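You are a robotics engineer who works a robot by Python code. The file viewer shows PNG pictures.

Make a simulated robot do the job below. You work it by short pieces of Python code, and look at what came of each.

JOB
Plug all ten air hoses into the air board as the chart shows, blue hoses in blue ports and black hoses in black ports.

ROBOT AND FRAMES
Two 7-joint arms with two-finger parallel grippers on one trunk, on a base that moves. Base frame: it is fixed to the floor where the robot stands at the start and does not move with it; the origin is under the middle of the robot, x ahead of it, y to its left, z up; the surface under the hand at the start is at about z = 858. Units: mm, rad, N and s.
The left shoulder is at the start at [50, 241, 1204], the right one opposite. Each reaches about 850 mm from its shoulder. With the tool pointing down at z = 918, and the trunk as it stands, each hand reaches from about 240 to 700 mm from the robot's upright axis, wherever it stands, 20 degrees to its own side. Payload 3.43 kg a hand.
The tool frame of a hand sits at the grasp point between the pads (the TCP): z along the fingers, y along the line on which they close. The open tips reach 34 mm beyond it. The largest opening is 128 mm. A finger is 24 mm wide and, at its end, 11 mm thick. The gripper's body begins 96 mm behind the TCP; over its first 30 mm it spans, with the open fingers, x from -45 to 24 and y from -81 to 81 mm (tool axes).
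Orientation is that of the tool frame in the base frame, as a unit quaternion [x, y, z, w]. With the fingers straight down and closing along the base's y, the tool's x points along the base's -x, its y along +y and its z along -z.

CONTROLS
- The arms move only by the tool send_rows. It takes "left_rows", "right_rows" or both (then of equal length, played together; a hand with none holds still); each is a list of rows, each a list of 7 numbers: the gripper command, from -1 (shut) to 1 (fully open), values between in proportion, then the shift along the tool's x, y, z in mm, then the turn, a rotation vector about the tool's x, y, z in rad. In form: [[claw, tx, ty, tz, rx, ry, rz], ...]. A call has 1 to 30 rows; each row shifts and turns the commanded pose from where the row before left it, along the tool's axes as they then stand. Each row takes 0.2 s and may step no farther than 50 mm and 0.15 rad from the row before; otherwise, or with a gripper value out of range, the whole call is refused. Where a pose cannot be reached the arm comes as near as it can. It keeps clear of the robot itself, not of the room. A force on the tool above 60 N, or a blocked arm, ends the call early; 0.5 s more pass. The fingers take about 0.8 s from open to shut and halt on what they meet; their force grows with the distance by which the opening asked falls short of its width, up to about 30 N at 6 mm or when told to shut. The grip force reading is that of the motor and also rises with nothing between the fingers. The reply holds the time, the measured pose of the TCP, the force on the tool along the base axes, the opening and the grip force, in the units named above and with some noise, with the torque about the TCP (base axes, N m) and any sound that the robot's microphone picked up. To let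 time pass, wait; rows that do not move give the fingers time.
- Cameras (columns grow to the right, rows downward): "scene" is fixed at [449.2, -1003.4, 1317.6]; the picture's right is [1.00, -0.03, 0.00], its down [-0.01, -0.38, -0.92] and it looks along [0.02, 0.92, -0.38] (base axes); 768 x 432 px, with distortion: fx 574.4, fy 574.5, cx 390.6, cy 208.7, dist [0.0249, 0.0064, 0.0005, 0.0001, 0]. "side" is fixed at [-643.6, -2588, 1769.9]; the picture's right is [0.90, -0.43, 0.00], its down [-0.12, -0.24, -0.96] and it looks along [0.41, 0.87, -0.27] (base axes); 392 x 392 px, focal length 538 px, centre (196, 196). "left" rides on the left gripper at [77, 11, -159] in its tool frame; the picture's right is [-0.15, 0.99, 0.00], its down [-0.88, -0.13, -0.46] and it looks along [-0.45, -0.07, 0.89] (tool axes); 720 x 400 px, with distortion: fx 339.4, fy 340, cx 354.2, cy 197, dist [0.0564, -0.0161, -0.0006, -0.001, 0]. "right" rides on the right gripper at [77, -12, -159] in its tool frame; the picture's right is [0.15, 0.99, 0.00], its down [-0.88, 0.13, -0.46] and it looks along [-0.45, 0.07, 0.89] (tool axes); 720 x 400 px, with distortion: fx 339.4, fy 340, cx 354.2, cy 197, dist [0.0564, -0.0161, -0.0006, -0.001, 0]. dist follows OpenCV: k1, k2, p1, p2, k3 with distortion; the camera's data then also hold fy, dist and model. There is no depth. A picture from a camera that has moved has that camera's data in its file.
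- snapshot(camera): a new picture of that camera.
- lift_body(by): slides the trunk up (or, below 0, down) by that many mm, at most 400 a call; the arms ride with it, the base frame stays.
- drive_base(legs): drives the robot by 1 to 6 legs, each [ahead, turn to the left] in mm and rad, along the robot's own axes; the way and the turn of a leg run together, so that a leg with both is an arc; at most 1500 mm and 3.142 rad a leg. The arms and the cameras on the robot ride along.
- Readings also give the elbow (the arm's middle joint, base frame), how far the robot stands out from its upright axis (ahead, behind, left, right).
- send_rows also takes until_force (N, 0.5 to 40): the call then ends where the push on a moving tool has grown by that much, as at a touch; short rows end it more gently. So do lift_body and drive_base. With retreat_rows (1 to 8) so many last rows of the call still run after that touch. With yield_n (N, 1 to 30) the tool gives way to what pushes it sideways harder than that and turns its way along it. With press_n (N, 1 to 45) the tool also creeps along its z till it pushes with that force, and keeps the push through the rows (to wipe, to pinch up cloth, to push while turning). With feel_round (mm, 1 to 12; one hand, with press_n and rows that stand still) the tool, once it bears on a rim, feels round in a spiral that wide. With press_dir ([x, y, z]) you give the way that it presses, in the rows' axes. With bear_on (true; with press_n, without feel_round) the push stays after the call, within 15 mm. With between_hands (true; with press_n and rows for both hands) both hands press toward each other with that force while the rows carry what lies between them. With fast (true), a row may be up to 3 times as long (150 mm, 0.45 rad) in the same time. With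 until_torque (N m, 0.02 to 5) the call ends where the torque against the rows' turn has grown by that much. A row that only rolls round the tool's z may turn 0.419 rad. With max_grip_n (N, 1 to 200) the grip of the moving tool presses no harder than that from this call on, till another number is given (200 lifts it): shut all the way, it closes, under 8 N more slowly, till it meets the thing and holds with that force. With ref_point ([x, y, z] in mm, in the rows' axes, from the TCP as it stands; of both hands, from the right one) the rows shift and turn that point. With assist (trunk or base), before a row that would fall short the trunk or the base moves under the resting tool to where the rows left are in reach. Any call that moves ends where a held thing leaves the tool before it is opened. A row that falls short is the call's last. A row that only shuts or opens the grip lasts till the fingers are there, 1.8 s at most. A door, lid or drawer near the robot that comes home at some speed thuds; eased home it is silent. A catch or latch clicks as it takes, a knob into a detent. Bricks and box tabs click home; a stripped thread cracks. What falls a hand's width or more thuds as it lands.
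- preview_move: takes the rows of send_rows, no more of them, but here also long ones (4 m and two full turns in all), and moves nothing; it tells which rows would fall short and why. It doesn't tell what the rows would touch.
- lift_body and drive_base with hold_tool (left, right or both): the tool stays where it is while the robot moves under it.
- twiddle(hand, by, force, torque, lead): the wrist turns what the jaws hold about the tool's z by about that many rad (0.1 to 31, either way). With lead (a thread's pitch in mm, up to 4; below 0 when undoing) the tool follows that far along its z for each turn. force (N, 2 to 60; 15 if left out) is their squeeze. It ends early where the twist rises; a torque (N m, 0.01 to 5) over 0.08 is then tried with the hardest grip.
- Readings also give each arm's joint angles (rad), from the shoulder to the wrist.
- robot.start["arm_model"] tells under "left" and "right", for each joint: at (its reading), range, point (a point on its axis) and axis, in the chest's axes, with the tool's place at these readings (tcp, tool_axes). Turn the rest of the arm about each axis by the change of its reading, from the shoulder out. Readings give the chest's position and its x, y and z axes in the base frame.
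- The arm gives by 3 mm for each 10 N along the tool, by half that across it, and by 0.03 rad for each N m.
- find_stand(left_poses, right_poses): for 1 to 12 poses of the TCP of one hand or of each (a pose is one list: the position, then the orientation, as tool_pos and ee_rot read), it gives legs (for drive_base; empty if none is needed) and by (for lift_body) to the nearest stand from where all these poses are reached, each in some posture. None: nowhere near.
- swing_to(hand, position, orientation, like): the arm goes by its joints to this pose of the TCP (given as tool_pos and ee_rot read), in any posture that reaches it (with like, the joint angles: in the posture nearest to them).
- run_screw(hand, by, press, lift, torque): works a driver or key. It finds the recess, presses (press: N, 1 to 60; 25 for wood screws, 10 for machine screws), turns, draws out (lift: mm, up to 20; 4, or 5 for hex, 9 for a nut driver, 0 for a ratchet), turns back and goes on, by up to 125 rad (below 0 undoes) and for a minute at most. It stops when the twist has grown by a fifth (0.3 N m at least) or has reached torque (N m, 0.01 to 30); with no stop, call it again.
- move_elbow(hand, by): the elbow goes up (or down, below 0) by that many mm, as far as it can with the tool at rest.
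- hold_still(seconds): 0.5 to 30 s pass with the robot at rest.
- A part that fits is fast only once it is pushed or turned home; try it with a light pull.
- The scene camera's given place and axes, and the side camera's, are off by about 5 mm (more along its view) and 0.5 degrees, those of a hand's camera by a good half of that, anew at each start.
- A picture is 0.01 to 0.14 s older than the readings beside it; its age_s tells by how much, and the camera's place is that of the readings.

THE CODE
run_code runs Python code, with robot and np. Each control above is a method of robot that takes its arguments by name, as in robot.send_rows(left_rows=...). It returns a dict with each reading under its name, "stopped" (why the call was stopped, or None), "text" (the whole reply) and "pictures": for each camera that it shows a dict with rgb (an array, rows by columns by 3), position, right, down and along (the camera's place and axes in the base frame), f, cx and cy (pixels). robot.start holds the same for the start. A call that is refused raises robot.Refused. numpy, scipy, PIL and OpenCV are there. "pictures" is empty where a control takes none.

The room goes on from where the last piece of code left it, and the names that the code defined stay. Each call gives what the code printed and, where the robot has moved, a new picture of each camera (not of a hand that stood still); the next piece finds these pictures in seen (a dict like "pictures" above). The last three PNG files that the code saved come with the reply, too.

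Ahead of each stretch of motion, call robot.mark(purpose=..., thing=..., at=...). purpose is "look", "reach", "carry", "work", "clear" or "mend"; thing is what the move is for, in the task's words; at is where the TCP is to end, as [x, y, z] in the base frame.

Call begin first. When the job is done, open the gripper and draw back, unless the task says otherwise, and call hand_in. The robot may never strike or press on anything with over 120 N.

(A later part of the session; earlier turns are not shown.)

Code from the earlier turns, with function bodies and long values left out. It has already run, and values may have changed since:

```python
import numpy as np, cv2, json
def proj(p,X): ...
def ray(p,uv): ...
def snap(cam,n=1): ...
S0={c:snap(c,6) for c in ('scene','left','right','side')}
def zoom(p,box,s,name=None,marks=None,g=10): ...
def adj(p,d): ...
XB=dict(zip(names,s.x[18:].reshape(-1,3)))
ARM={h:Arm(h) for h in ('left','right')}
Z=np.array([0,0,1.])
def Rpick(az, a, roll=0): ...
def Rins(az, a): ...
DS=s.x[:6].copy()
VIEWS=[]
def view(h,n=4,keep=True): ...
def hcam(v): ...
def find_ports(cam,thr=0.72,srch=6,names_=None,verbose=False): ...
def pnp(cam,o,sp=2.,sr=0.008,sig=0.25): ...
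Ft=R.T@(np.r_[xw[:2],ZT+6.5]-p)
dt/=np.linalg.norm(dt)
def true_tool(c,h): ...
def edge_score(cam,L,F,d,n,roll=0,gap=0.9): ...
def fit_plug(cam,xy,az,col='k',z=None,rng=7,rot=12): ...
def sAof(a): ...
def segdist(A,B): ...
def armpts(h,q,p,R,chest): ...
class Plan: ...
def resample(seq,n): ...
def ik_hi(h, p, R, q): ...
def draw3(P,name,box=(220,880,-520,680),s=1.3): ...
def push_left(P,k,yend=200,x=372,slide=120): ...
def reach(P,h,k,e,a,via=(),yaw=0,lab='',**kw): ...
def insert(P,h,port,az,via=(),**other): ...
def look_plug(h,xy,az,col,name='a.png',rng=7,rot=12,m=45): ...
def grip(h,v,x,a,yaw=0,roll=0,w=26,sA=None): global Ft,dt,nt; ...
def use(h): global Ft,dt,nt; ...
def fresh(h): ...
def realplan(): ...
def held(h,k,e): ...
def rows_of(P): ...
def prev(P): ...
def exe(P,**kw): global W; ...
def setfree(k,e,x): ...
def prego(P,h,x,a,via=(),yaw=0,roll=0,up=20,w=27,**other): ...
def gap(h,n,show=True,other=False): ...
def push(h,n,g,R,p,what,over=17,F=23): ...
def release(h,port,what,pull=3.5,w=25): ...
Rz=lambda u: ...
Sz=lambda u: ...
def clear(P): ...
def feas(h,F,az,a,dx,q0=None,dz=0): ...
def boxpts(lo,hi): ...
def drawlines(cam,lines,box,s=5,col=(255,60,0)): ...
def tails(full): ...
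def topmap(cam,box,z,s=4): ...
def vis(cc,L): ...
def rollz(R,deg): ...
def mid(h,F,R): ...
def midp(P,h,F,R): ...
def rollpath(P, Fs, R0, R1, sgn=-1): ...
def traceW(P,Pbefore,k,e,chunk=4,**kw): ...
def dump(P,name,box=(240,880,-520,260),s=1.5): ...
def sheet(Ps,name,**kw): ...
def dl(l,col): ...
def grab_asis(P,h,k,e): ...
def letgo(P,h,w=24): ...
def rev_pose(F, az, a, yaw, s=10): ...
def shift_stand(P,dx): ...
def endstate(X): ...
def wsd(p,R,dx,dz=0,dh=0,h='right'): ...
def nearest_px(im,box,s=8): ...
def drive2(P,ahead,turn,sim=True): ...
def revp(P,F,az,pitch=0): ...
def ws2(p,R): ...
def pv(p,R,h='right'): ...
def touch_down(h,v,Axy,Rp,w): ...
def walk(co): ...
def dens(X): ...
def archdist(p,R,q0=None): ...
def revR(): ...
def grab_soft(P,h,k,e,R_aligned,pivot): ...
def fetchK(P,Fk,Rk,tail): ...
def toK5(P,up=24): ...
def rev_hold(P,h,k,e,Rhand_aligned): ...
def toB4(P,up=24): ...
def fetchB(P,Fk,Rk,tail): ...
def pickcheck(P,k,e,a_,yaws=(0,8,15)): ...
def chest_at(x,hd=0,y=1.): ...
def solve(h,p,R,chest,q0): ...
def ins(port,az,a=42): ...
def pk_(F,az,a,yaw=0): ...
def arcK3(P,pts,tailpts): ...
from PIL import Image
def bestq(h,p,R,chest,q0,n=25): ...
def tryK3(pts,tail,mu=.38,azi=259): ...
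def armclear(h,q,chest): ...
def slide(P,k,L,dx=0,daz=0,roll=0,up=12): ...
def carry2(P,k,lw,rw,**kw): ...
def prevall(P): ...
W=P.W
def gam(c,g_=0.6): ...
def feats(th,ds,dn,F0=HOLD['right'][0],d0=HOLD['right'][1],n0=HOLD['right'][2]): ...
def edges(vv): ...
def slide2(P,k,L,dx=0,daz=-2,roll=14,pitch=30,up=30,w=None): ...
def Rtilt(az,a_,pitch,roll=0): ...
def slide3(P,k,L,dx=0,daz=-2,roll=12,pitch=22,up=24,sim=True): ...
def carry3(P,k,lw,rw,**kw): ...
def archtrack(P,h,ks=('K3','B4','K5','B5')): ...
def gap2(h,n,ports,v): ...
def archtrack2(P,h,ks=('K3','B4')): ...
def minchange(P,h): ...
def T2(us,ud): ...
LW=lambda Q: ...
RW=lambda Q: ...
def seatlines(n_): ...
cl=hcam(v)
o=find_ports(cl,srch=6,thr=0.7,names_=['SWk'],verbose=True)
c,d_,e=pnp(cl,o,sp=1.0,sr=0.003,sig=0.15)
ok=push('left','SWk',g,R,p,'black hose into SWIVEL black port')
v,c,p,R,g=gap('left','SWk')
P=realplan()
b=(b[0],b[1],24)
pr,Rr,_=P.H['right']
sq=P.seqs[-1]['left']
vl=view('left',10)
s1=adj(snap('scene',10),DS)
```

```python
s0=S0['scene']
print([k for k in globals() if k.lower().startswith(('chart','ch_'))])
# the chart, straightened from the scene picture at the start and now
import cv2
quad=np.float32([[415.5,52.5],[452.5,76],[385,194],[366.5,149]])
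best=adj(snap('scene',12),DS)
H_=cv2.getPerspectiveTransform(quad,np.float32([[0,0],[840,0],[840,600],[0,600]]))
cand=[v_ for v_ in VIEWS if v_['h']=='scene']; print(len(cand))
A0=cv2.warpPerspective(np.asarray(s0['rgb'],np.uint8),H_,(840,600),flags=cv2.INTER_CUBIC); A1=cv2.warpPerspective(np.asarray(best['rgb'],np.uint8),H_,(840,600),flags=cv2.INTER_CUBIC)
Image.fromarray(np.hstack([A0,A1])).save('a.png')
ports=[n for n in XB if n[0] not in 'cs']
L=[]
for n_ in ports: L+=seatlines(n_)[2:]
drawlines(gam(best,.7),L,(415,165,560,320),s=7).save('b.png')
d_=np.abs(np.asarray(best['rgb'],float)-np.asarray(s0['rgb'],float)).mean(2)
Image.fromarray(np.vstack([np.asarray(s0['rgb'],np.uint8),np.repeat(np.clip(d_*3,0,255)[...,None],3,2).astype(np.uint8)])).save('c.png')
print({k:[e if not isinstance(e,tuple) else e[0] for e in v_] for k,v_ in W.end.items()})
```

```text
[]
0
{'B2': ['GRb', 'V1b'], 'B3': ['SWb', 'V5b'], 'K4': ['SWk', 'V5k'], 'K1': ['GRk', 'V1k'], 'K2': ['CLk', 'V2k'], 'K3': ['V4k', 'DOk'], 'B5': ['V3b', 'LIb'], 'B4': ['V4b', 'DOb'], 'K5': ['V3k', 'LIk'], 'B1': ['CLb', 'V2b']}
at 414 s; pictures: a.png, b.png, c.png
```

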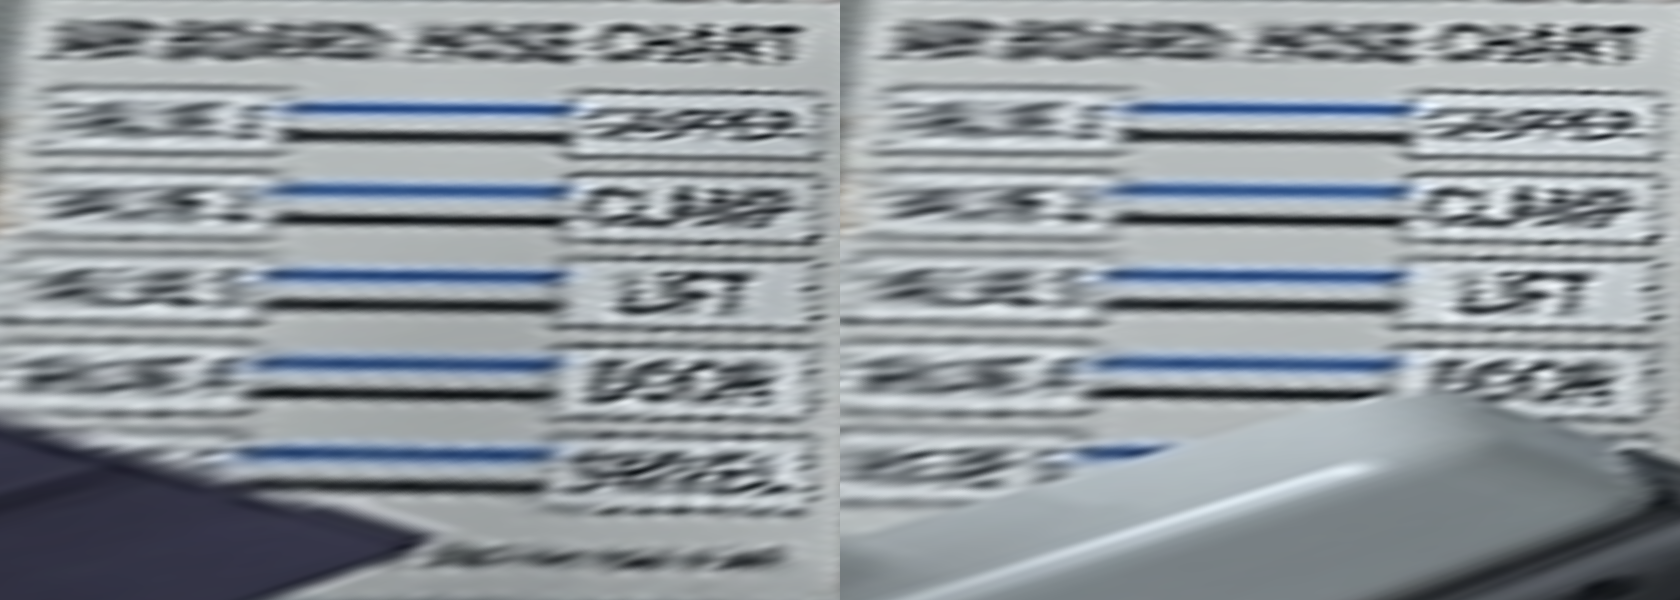

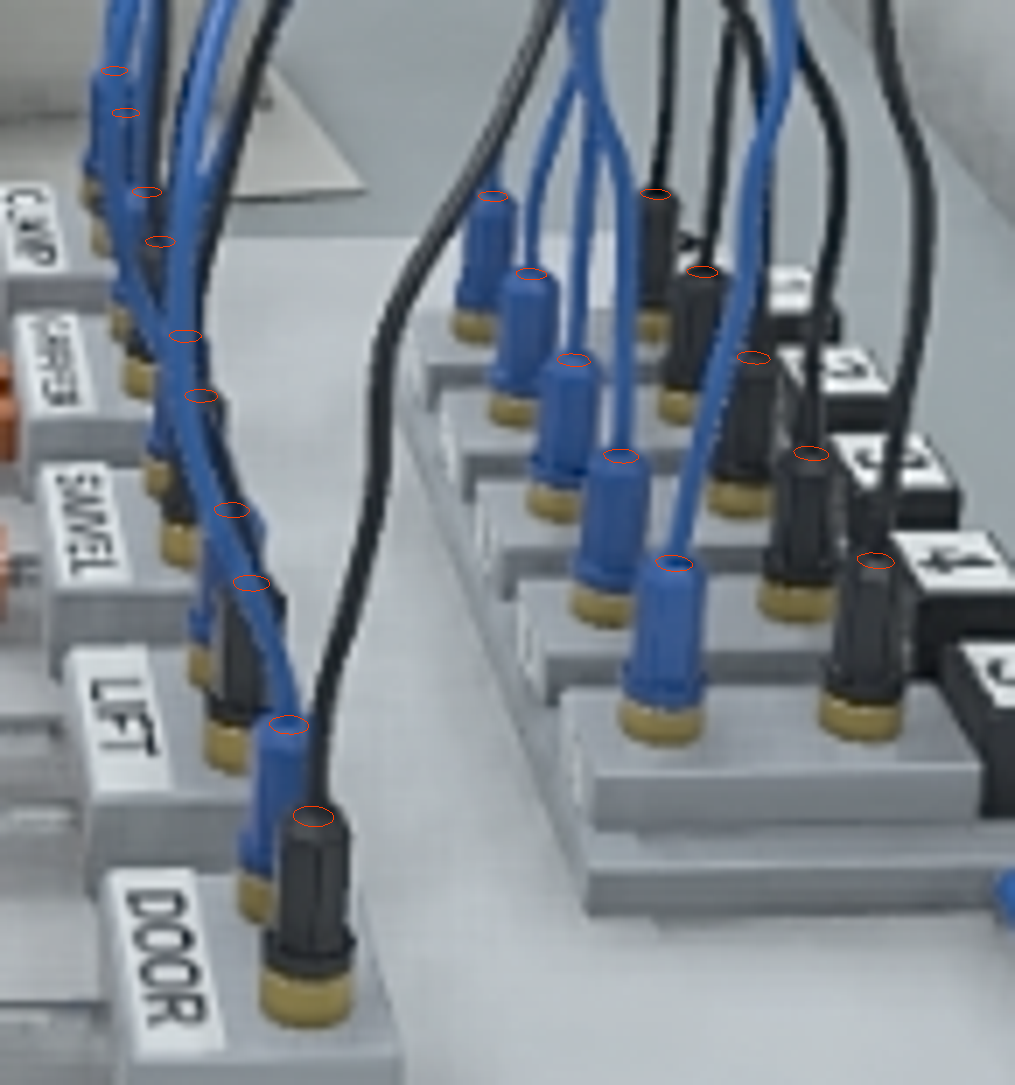

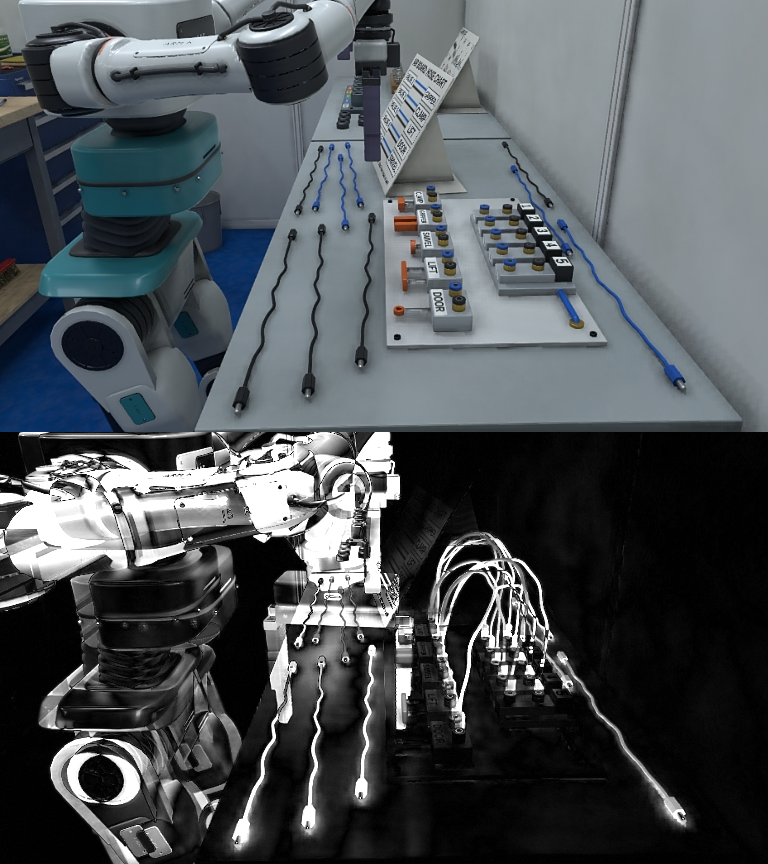

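```python
sa=adj(s0,DS)
c00=np.array([406,630,855.]); c10=np.array([458,214,855.]); e1=(c10-c00)/np.linalg.norm(c10-c00)
# top near corner: on the ray through its pixel, square above the bottom edge
rd=ray(sa,(452.5,76))[0]; t_=((c10-sa['position'])@e1)/(rd@e1); c11=sa['position']+rd*t_; e2=c11-c10; print(c11)
uu,vv_=np.meshgrid(np.linspace(-.03,1.03,840),np.linspace(1.03,-.03,600)); G=c00+uu[...,None]*(c10-c00)+vv_[...,None]*e2
sc_=[]
for i,v_ in enumerate(VIEWS):
    if v_['h'] not in ARM: continue
    cc=hcam(v_); Gs=G[::40,::40].reshape(-1,3); dep=(Gs-cc['position'])@cc['along']; uv=proj(cc,Gs)
    okk=(dep>50)&(uv[:,0]>0)&(uv[:,0]<719)&(uv[:,1]>0)&(uv[:,1]<270)
    n_=np.cross(e1,e2/np.linalg.norm(e2)); ctr=Gs.mean(0); dd=cc['position']-ctr
    sc_.append((okk.mean()*abs(dd@n_)/np.linalg.norm(dd)**3*1e5,i))
ims=[]; used=[]
for s_,i in sorted(sc_,reverse=True):
    if any(abs(VIEWS[i]['t']-t)<8 for t in used): continue
    used.append(VIEWS[i]['t']); cc=hcam(VIEWS[i]); uv=proj(cc,G.reshape(-1,3)).reshape(600,840,2).astype(np.float32)
    ims.append(cv2.resize(cv2.remap(np.asarray(VIEWS[i]['rgb'],np.uint8),uv[...,0],uv[...,1],cv2.INTER_CUBIC),(560,400)))
    if len(ims)==4: break
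uv=proj(best,G.reshape(-1,3)).reshape(600,840,2).astype(np.float32); ims.append(cv2.resize(cv2.remap(np.asarray(best['rgb'],np.uint8),uv[...,0],uv[...,1],cv2.INTER_CUBIC),(560,400)))
cc=dict(robot.start['pictures']['left']); uv=proj(cc,G.reshape(-1,3)).reshape(600,840,2).astype(np.float32); ims.append(cv2.resize(cv2.remap(np.asarray(cc['rgb'],np.uint8),uv[...,0],uv[...,1],cv2.INTER_CUBIC),(560,400)))
Image.fromarray(np.vstack([np.hstack(ims[:3]),np.hstack(ims[3:])])).save('a.png'); print(used)
```

```text
[ 602.97  232.12 1118.56]
[12.6, 48.2, 4.0, 69.6]
at 414 s; pictures: a.png
```

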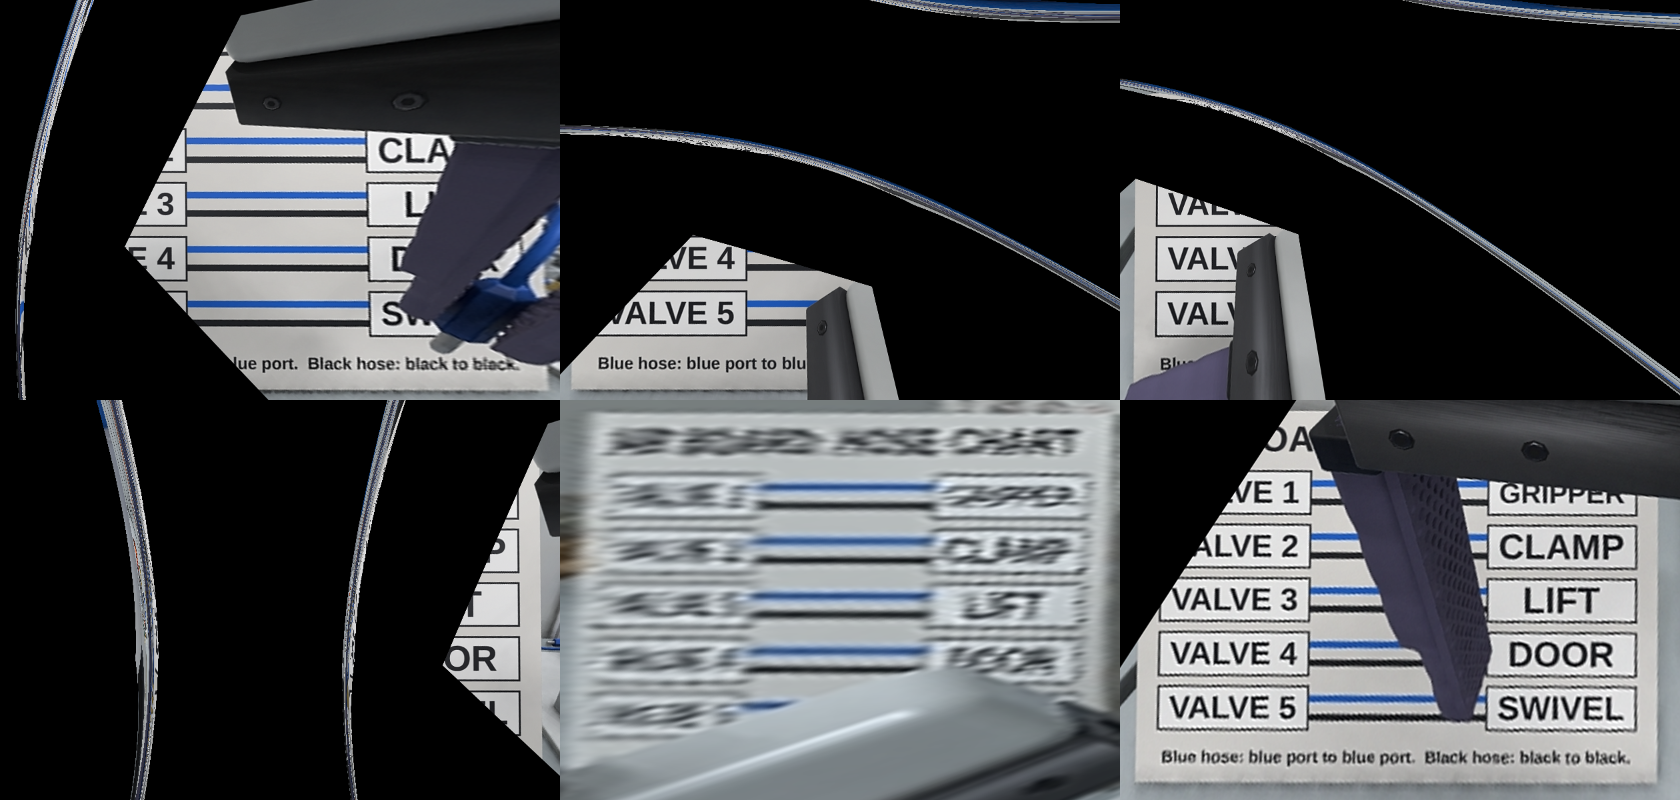

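Request:
hand_in()

```text
Handed in.
```

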